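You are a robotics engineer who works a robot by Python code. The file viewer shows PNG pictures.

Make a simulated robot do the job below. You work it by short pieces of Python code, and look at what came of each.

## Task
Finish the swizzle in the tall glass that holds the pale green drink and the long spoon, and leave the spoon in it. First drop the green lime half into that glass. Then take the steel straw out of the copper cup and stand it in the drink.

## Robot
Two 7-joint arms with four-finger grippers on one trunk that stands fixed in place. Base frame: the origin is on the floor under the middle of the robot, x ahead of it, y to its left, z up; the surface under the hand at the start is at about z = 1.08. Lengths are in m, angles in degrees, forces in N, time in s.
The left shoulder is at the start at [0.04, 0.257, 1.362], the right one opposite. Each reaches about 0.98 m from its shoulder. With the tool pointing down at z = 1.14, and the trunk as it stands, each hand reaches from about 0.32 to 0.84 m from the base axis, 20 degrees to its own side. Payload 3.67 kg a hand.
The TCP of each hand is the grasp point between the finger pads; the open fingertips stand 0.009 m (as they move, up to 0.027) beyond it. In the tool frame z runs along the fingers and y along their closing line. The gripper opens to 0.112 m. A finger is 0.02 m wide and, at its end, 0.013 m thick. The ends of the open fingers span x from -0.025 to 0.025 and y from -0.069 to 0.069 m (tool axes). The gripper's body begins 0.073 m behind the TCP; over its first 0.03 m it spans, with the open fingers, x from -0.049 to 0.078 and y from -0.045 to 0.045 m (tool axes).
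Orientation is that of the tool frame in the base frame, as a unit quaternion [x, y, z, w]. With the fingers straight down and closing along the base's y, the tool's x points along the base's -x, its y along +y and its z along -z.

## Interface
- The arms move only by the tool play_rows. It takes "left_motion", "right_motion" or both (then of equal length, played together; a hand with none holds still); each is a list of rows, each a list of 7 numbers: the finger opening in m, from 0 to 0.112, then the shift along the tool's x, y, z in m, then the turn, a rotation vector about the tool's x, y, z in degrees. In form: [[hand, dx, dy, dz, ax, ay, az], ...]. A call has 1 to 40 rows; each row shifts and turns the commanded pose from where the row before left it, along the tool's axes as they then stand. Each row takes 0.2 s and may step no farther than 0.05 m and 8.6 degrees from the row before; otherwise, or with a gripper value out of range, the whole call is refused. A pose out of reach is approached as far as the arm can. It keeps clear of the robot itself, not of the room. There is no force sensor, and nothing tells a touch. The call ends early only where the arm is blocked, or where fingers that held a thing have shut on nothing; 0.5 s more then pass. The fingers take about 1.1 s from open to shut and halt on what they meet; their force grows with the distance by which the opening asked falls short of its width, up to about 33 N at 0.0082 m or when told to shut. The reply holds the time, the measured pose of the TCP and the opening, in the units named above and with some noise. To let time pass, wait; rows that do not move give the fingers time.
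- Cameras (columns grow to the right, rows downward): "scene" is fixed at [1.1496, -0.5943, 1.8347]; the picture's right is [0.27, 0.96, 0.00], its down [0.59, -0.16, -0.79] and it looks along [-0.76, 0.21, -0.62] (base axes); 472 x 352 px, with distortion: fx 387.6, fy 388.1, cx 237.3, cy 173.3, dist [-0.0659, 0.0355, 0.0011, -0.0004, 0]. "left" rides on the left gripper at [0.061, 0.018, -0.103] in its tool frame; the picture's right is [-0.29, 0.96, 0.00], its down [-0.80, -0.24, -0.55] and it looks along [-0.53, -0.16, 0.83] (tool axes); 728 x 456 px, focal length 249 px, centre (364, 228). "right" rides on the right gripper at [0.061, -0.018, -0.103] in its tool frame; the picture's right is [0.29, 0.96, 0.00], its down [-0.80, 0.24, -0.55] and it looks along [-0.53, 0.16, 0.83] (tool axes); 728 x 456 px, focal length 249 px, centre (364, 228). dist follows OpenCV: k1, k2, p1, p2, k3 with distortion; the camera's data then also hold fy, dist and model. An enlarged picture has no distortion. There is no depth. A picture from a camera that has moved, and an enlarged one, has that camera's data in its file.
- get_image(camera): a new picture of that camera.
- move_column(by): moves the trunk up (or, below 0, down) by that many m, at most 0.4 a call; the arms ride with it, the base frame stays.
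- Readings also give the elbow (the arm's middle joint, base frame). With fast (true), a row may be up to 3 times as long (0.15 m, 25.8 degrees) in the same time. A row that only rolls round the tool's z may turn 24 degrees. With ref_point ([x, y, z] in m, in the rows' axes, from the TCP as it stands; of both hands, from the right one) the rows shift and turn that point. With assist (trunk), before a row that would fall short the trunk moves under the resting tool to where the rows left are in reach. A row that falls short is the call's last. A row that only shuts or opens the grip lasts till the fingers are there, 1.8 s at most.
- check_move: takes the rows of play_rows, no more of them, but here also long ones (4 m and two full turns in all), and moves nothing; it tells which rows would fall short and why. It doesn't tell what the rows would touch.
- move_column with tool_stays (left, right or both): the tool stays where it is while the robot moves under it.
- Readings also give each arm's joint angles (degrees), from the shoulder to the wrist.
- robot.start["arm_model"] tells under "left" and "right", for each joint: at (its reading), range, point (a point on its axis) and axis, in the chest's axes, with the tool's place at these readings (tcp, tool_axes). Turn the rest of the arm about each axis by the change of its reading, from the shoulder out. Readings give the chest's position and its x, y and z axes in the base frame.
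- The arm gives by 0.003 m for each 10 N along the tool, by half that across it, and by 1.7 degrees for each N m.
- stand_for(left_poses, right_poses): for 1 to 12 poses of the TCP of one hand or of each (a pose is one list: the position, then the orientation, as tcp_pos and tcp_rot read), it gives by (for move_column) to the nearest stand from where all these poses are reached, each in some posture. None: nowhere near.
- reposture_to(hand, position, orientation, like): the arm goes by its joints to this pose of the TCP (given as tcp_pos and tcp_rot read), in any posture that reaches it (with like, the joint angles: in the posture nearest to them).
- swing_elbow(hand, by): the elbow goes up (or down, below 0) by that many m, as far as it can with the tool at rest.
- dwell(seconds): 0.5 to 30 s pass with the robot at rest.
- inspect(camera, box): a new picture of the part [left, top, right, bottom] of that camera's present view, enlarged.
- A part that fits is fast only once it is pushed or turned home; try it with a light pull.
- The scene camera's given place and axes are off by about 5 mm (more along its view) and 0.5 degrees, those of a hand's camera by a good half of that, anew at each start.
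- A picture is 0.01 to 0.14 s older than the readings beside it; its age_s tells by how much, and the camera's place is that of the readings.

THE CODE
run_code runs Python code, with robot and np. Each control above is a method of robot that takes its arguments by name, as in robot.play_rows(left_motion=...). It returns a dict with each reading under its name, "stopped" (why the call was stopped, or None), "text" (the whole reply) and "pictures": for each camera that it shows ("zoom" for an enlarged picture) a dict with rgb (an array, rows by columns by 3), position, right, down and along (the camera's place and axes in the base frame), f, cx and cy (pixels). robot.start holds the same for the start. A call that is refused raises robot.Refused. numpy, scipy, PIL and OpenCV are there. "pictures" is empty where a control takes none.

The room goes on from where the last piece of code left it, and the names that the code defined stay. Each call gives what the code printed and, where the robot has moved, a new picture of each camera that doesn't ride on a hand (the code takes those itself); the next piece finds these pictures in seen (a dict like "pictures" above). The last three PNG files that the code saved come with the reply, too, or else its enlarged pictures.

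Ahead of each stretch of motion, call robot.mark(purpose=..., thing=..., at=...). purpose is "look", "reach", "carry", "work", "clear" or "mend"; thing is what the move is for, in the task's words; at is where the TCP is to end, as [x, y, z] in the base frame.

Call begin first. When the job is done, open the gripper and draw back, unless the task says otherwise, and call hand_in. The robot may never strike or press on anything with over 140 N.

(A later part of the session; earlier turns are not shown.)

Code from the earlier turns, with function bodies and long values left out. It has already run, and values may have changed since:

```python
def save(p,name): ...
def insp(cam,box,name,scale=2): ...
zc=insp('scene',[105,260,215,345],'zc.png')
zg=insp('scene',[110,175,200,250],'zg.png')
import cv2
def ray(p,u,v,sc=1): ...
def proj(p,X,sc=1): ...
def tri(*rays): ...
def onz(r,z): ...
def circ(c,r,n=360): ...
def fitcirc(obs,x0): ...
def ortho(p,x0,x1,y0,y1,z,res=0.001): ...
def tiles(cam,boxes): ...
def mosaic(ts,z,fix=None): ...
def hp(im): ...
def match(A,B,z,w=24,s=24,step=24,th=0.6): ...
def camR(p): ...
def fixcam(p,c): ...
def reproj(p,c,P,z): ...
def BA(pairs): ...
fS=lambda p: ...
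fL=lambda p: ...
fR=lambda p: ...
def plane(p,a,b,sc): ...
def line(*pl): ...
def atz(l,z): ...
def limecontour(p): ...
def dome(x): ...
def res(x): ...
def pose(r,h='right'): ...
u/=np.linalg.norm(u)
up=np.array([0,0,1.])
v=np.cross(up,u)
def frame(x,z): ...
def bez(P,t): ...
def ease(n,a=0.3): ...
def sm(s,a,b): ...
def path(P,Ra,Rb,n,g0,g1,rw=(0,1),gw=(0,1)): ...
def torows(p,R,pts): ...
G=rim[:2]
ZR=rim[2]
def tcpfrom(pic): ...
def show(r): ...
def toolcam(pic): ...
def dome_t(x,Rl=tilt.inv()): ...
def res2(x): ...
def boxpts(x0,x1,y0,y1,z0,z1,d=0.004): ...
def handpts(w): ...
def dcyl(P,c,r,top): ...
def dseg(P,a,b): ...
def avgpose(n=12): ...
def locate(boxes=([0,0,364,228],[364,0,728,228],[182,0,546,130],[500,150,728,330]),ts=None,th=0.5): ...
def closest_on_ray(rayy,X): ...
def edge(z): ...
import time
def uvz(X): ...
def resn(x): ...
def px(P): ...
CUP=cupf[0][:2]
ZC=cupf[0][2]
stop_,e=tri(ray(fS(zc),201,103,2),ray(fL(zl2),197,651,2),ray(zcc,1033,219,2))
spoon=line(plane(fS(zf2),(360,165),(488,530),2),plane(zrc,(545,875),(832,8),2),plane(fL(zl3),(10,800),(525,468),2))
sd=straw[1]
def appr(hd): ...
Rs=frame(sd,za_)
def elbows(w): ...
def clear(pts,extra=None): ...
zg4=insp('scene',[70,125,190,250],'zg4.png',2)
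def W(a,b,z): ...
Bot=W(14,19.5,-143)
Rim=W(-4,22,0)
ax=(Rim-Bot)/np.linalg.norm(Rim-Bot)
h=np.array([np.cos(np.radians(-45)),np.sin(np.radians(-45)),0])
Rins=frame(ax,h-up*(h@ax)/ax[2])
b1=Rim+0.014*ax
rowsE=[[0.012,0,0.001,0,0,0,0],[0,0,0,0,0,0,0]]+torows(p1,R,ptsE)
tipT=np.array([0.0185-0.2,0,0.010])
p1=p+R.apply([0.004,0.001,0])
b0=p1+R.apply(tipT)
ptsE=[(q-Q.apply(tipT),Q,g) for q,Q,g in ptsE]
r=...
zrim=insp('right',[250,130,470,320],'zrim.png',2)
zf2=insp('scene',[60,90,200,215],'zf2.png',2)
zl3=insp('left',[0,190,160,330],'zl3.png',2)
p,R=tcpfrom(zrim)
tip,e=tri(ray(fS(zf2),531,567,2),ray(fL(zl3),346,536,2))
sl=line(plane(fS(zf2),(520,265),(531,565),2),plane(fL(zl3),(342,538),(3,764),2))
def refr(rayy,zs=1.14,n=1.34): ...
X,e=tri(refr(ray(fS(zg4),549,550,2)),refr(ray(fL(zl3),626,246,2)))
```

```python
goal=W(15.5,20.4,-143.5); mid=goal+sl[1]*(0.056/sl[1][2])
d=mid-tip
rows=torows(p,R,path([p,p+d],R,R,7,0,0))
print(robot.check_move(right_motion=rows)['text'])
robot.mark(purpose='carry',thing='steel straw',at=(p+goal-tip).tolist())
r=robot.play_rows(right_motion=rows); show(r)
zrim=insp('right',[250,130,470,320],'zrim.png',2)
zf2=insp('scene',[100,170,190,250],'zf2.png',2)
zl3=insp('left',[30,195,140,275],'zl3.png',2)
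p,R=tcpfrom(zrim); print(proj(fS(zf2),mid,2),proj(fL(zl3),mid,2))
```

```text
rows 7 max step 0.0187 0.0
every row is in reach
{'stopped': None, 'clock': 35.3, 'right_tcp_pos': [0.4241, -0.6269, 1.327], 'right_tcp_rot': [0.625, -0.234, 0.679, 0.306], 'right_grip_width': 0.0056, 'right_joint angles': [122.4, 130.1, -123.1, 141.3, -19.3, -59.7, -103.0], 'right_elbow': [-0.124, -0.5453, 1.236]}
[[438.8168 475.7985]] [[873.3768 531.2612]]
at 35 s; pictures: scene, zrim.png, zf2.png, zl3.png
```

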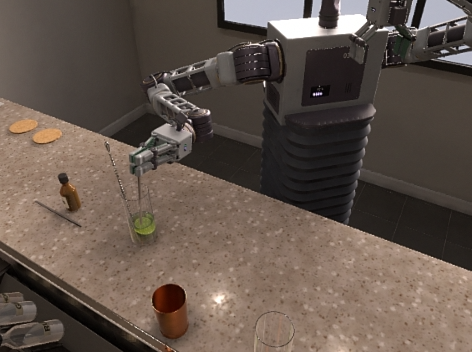

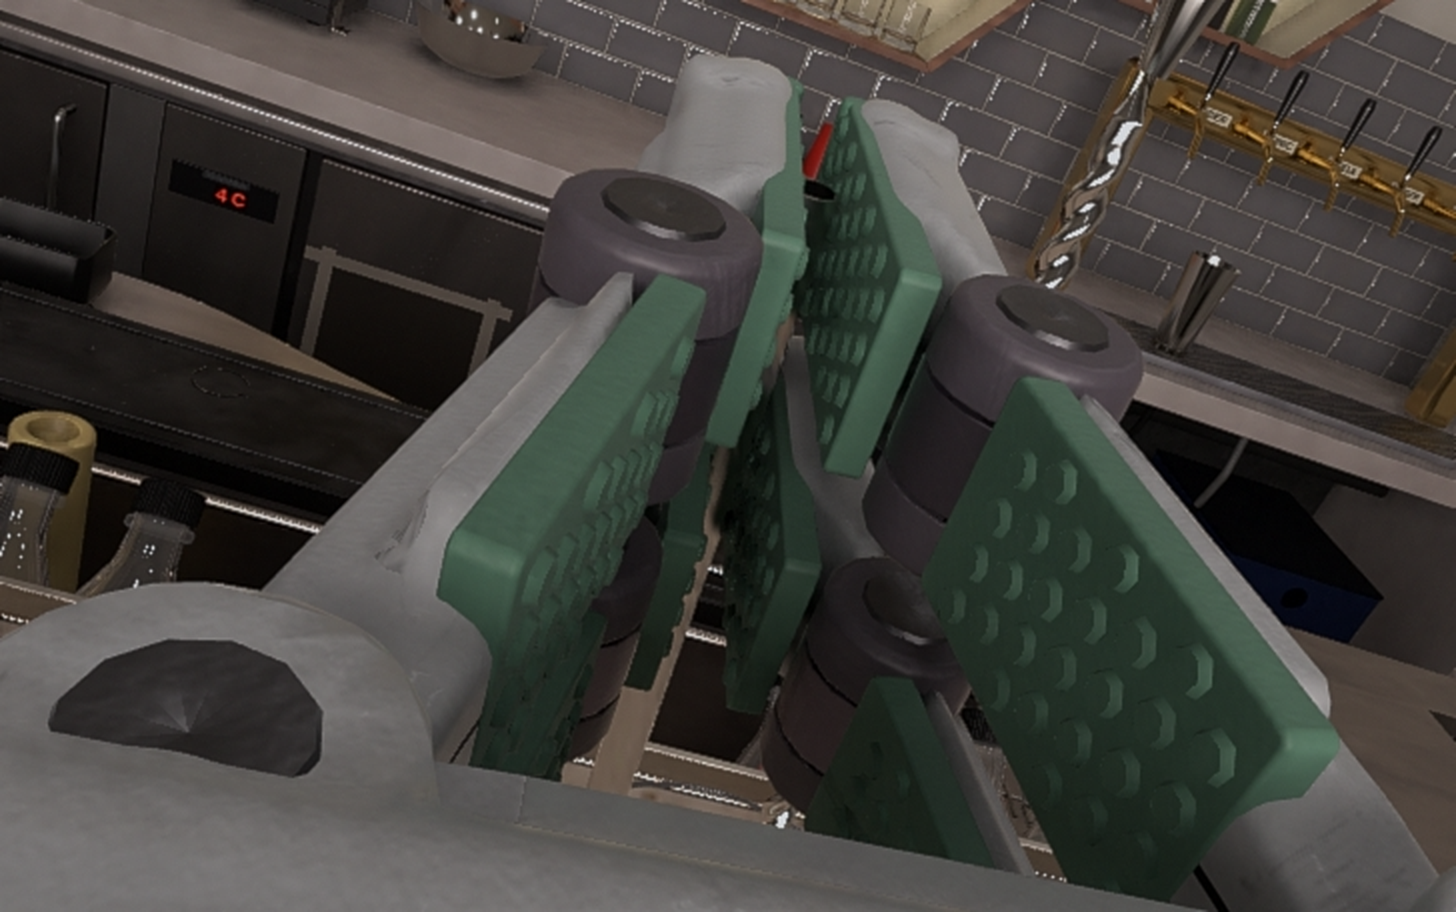

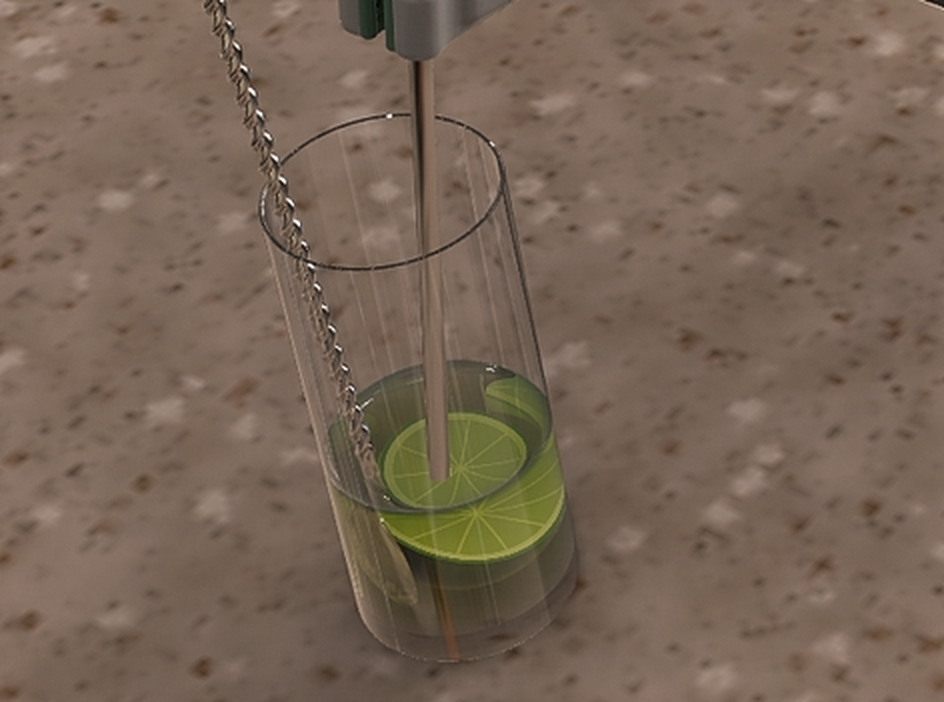

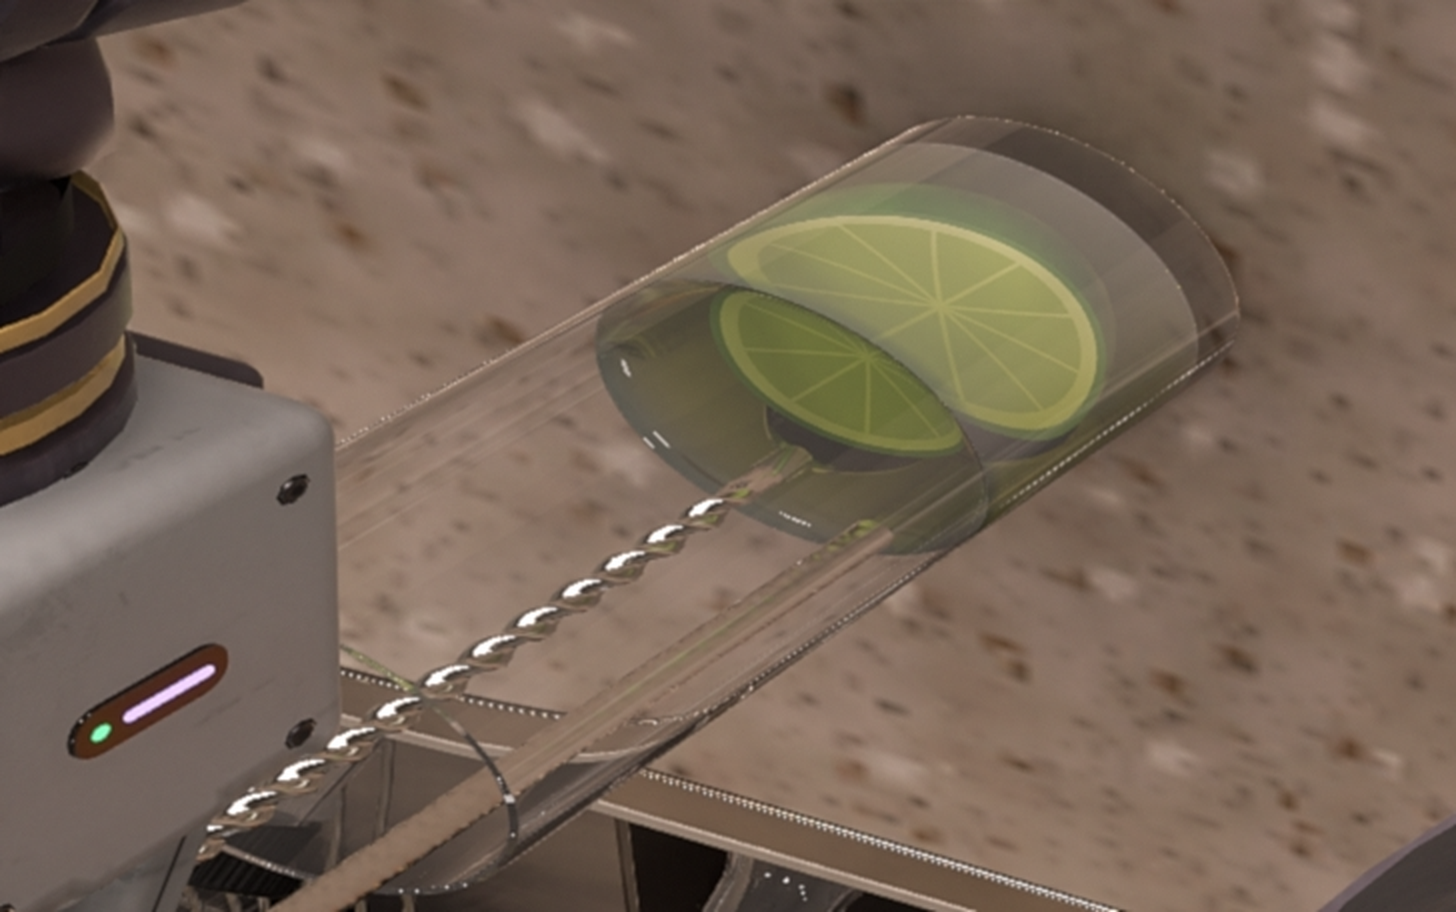

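```python
d=goal-mid
r=robot.play_rows(right_motion=torows(p,R,path([p,p+d/2+0.002*u,p+d],R,R,6,0,0))); show(r)
zrim=insp('right',[250,130,470,320],'zrim.png',2)
zf2=insp('scene',[100,160,200,250],'zf2.png',2)
zl3=insp('left',[30,195,140,275],'zl3.png',2)
pn,R=tcpfrom(zrim); print(pn-p-d); p=pn
```

```text
rows 6 max step 0.0119 0.0
{'stopped': None, 'clock': 36.8, 'right_tcp_pos': [0.4252, -0.6343, 1.2716], 'right_tcp_rot': [0.625, -0.234, 0.679, 0.306], 'right_grip_width': 0.005, 'right_joint angles': [114.5, 127.5, -127.2, 137.7, -30.2, -60.3, -89.5], 'right_elbow': [-0.1275, -0.5506, 1.2644]}
[ 0.0005  0.0007 -0.0003]
at 37 s; pictures: scene, zrim.png, zf2.png, zl3.png
```

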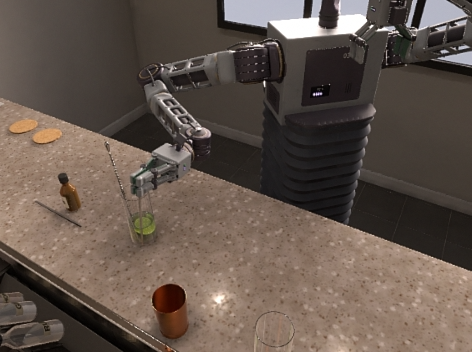

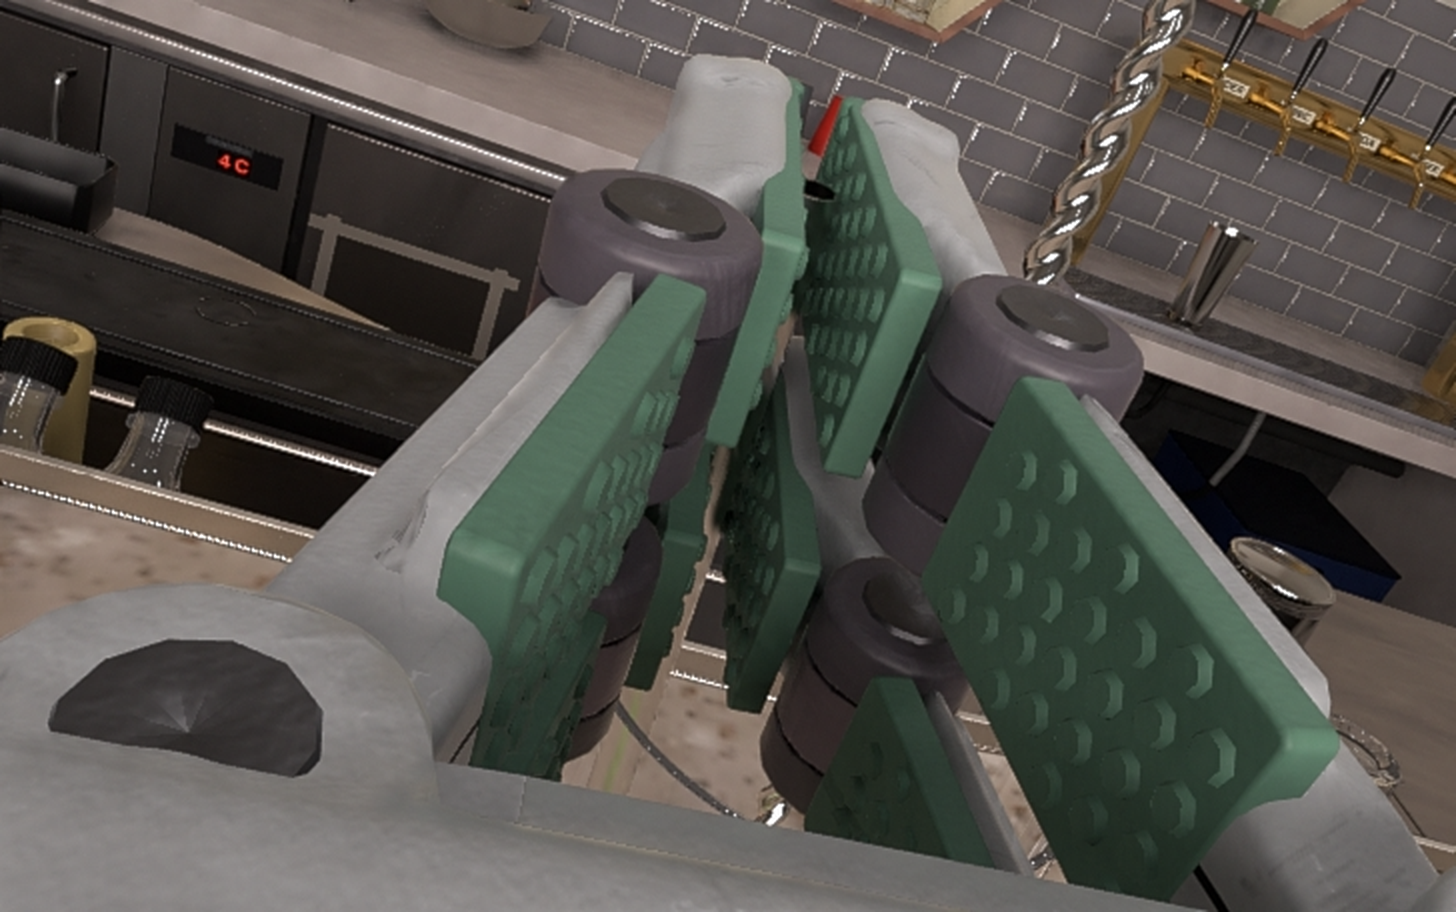

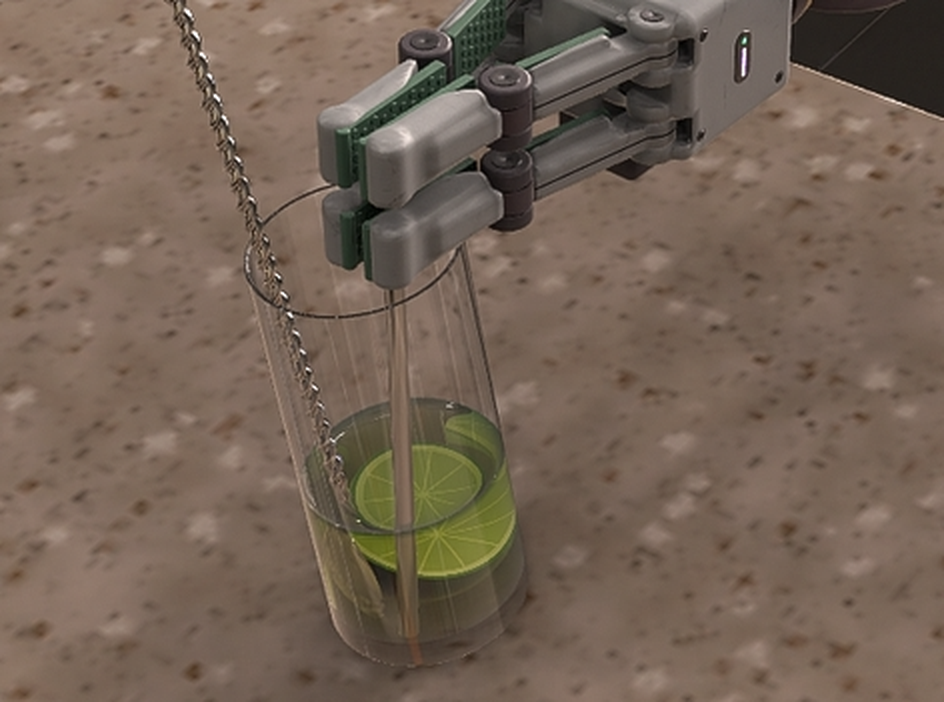

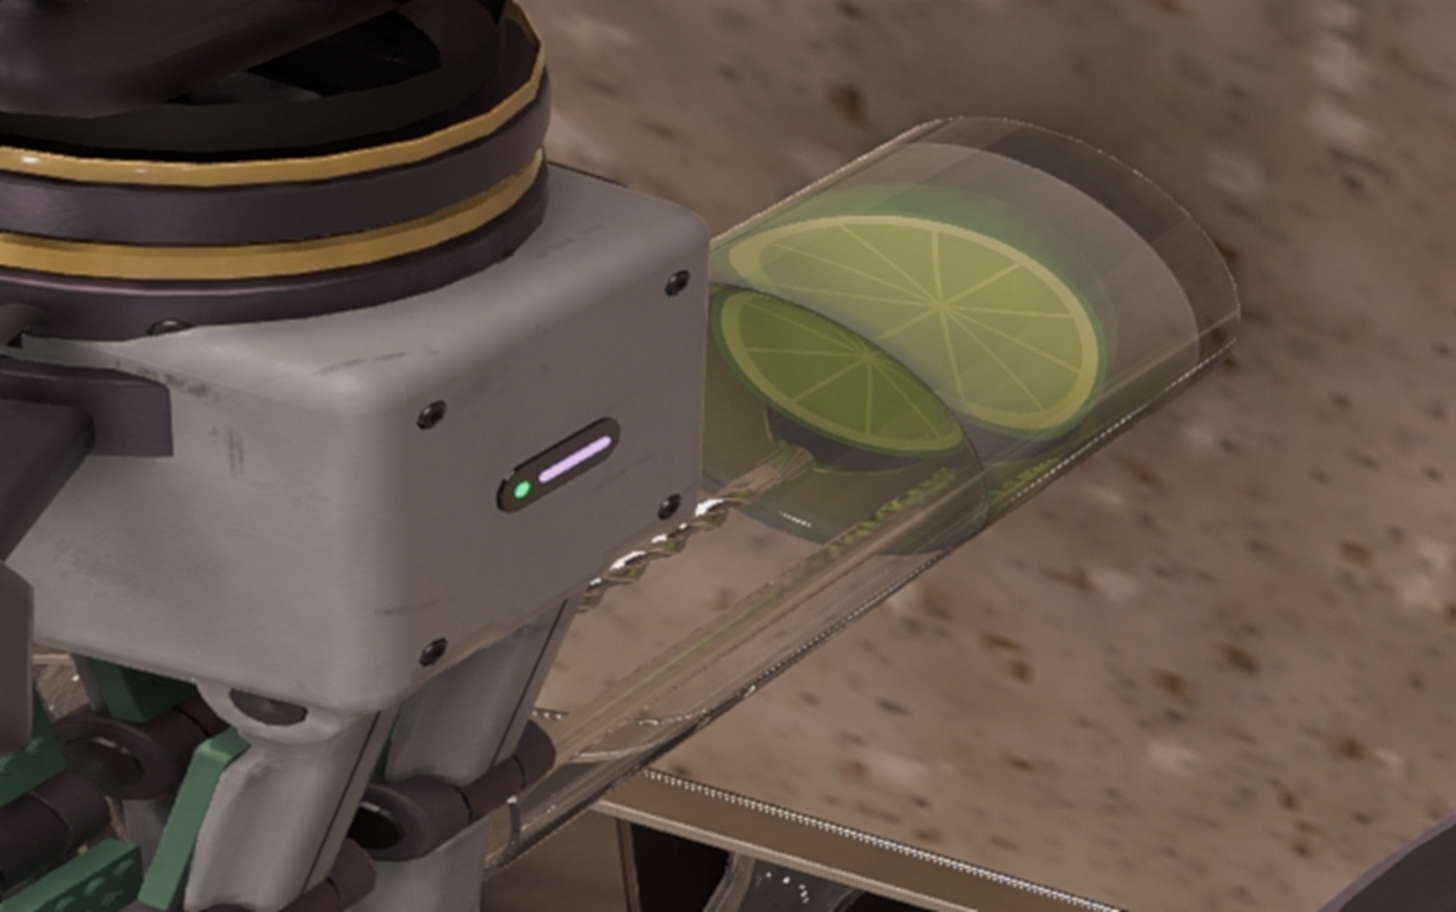

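```python
pend=np.array([0.49,-0.555,1.39])
robot.mark(purpose='clear',thing='steel straw',at=pend.tolist())
r=robot.play_rows(right_motion=[[0.024,0,0,0,0,0,0]]); show(r)
time.sleep(0.3)
zrim=insp('right',[250,130,470,320],'zrim.png',2)
zf2=insp('scene',[100,160,200,250],'zf2.png',2)
ptsF=path([p,p+0.075*up-0.008*u+0.002*v,p+0.11*up-0.02*u+0.005*v,pend],R,R,9,0.024,0.112,gw=(0.4,1))
clear(ptsF); rowsF=torows(p,R,ptsF); print(robot.check_move(right_motion=rowsF)['text'])
```

```text
{'stopped': None, 'clock': 37.6, 'right_tcp_pos': [0.4252, -0.6339, 1.2718], 'right_tcp_rot': [0.626, -0.236, 0.677, 0.307], 'right_grip_width': 0.024, 'right_joint angles': [114.5, 127.5, -127.1, 137.8, -29.9, -60.4, -89.7], 'right_elbow': [-0.1275, -0.5506, 1.2644]}
[ 0.4243 -0.6322  1.2797] glass 0.017 spoon 0.009 bottle 0.227 cup 0.204 straw 0.213 | forearm glass 0.144 spoon 0.198
[ 0.4242 -0.6291  1.3014] glass 0.039 spoon 0.013 bottle 0.236 cup 0.213 straw 0.214 | forearm glass 0.150 spoon 0.202
[ 0.4251 -0.6242  1.3254] glass 0.061 spoon 0.019 bottle 0.249 cup 0.224 straw 0.217 | forearm glass 0.160 spoon 0.207
[ 0.4284 -0.6172  1.3457] glass 0.077 spoon 0.027 bottle 0.265 cup 0.232 straw 0.220 | forearm glass 0.170 spoon 0.212
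[ 0.4352 -0.6076  1.362 ] glass 0.093 spoon 0.031 bottle 0.278 cup 0.232 straw 0.217 | forearm glass 0.181 spoon 0.217
[ 0.4467 -0.5948  1.3746] glass 0.108 spoon 0.038 bottle 0.289 cup 0.230 straw 0.216 | forearm glass 0.191 spoon 0.223
[ 0.4636 -0.5783  1.3836] glass 0.123 spoon 0.051 bottle 0.305 cup 0.227 straw 0.218 | forearm glass 0.197 spoon 0.231
[ 0.4814 -0.5624  1.3885] glass 0.132 spoon 0.068 bottle 0.322 cup 0.226 straw 0.223 | forearm glass 0.197 spoon 0.235
[ 0.49  -0.555  1.39 ] glass 0.135 spoon 0.076 bottle 0.331 cup 0.226 straw 0.225 | forearm glass 0.196 spoon 0.235
rows 9 max step 0.0253 0.0
every row is in reach
at 38 s; pictures: scene, zrim.png, zf2.png
```

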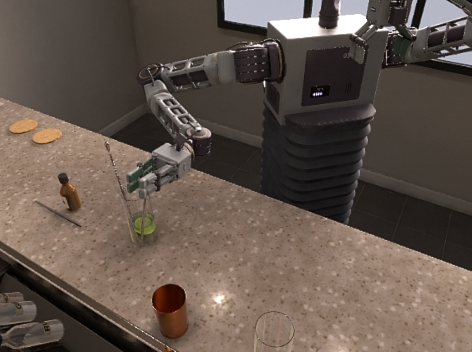

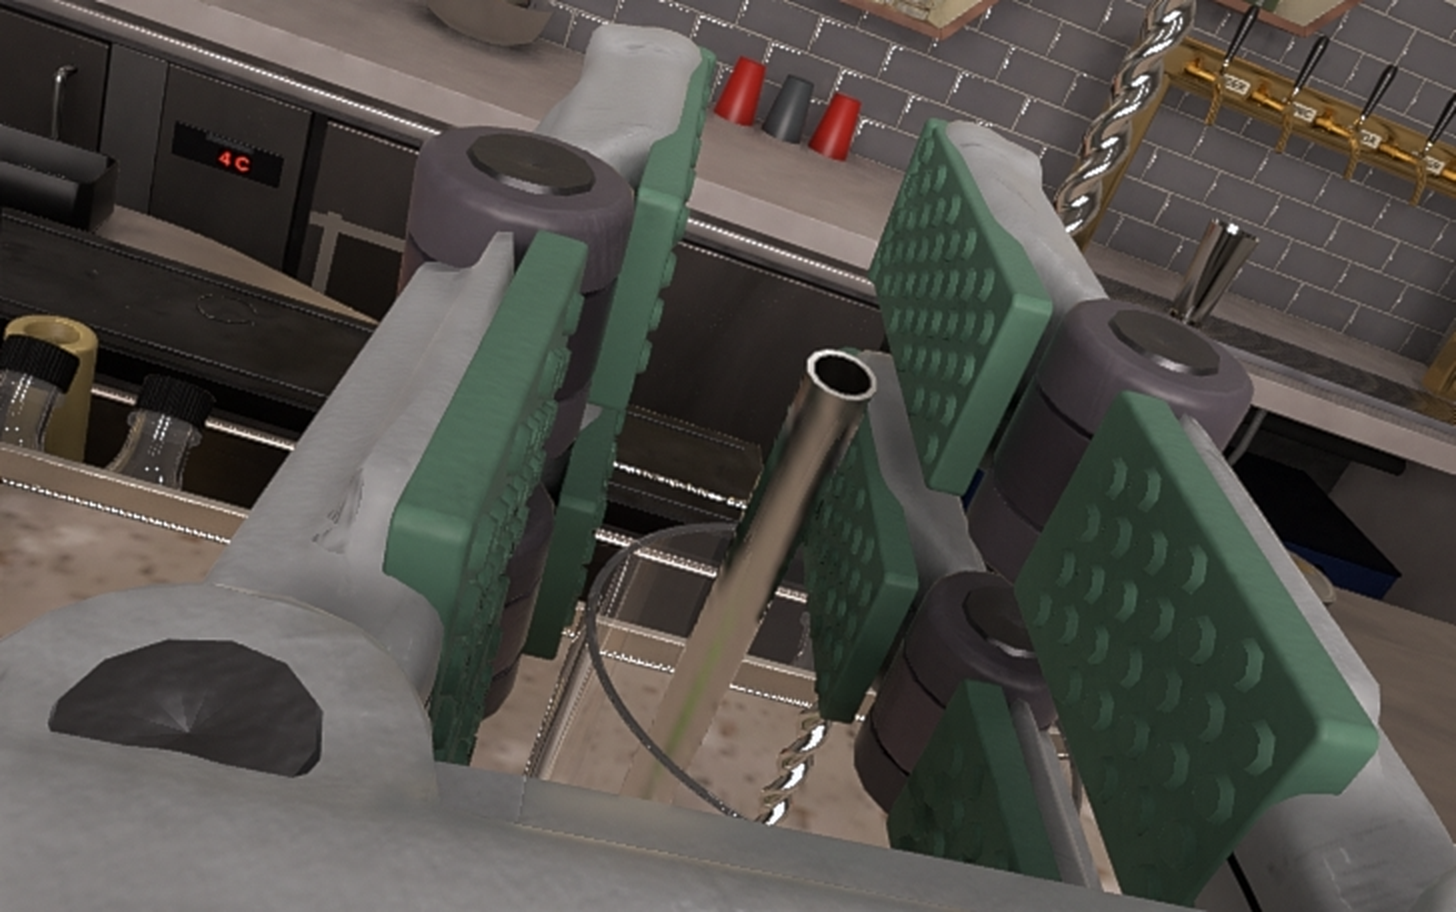

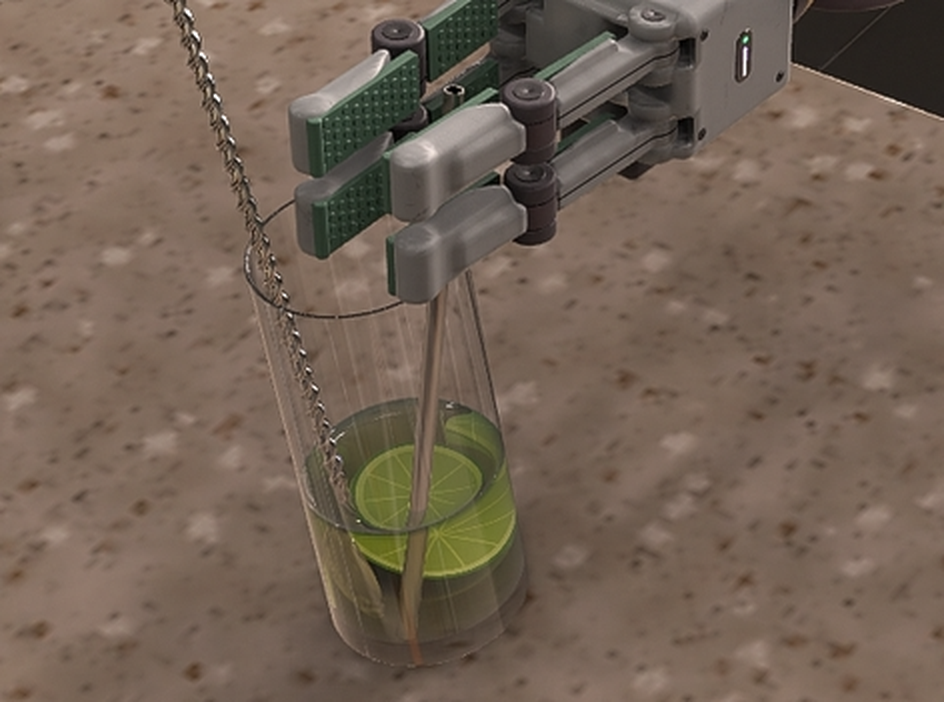

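```python
robot.mark(purpose='clear',thing='steel straw',at=pend.tolist())
r=robot.play_rows(right_motion=rowsF); show(r)
time.sleep(1)
zf2=insp('scene',[70,125,200,250],'zf2.png',2)
zl3=insp('left',[0,165,180,310],'zl3.png',1)
zend=insp('scene',[0,0,472,352],'zend.png',3)
zc2=robot.inspect(camera='scene',box=[105,260,215,345])['pictures']['zoom']; zg5=robot.inspect(camera='scene',box=[110,175,200,250])['pictures']['zoom']
gr=lambda z:cv2.cvtColor(z['rgb'],cv2.COLOR_RGB2GRAY).astype(np.float32)
print('cup shift px',cv2.phaseCorrelate(gr(zc)[90:220,260:350],gr(zc2)[90:220,260:350]),'glass',cv2.phaseCorrelate(gr(zg)[28:58,100:170],gr(zg5)[28:58,100:170]))
```

```text
{'stopped': None, 'clock': 39.9, 'right_tcp_pos': [0.4907, -0.5549, 1.391], 'right_tcp_rot': [0.627, -0.235, 0.677, 0.307], 'right_grip_width': 0.1119, 'right_joint angles': [118.5, 105.1, -114.7, 139.7, -7.5, -80.3, -100.2], 'right_elbow': [-0.0092, -0.6069, 1.3211]}
cup shift px ((1.719129766172145, 2.0659739223416267), 1.0123315608648606) glass ((0.09457538655652797, -0.015709584842623414), 0.937484159734514)
at 40 s; pictures: scene, zf2.png, zl3.png, zend.png
```

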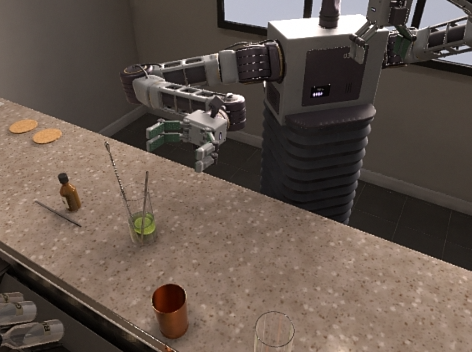

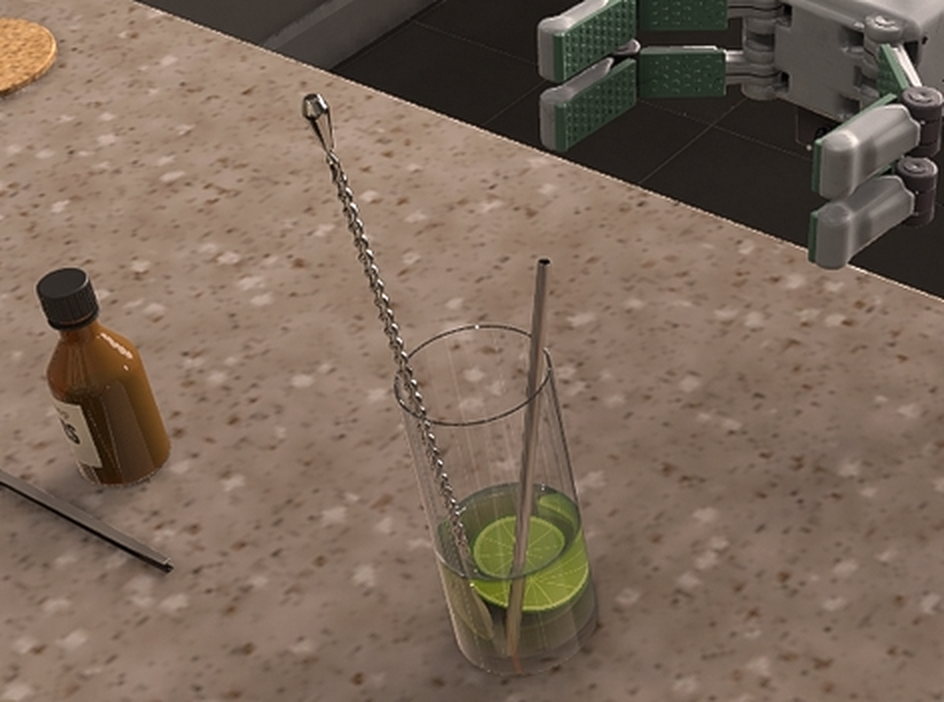

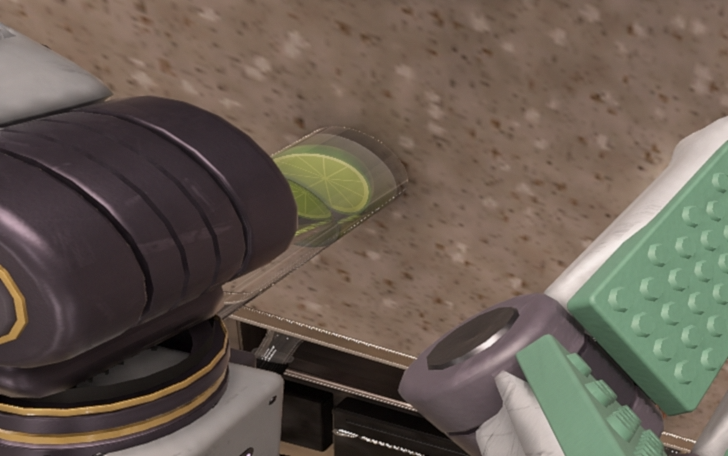

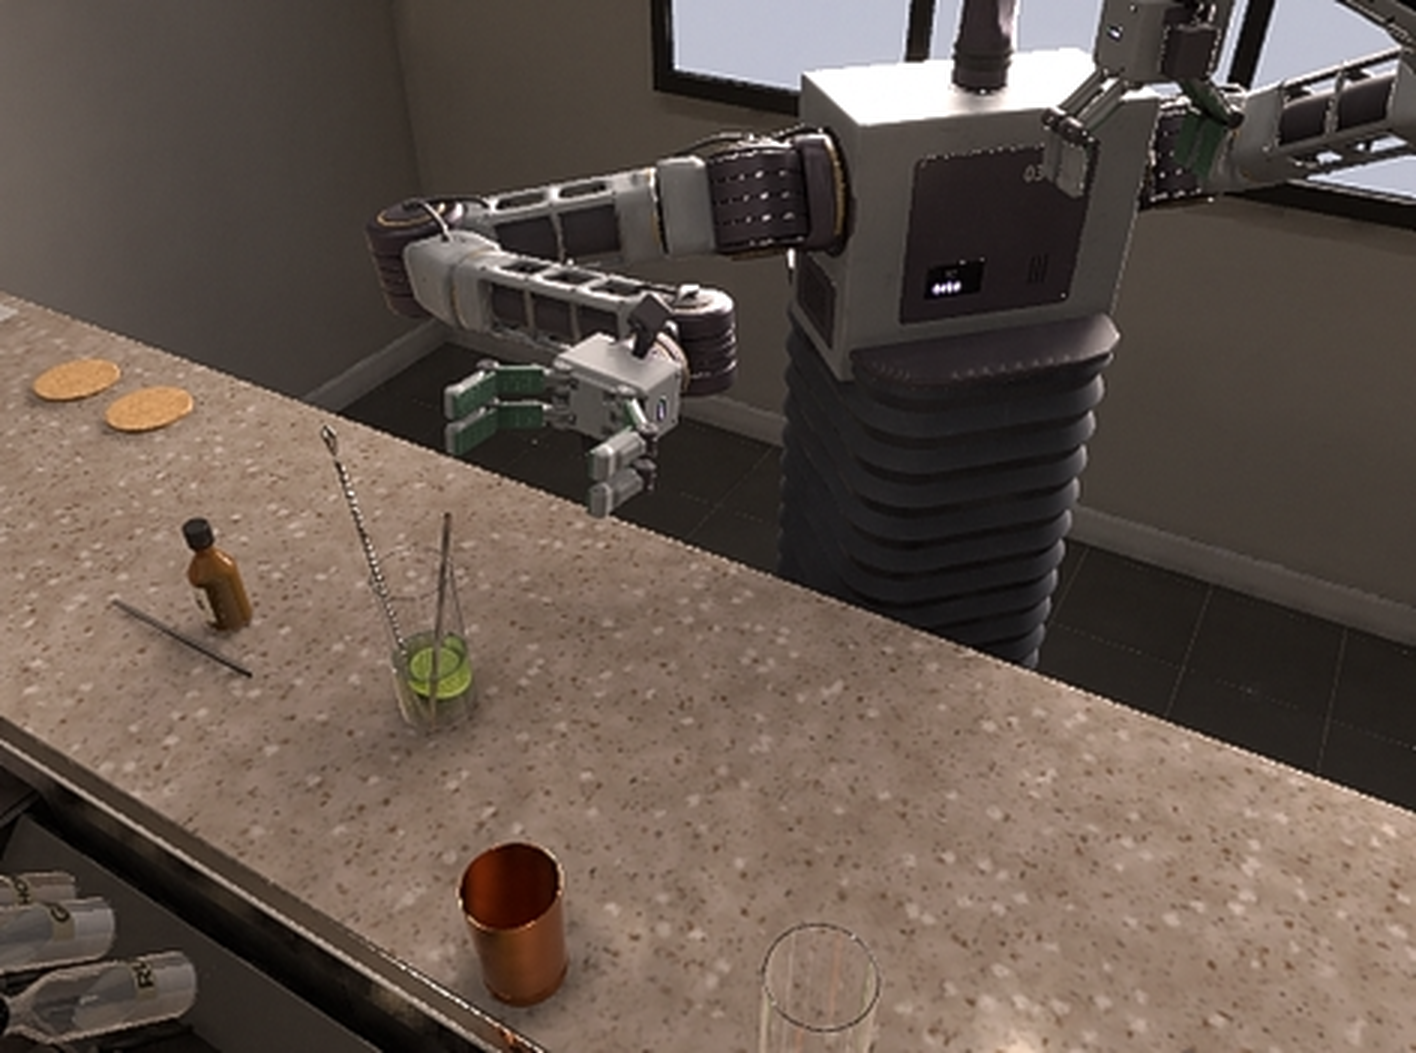

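Request:
hand_in()

```text
Handed in.
```

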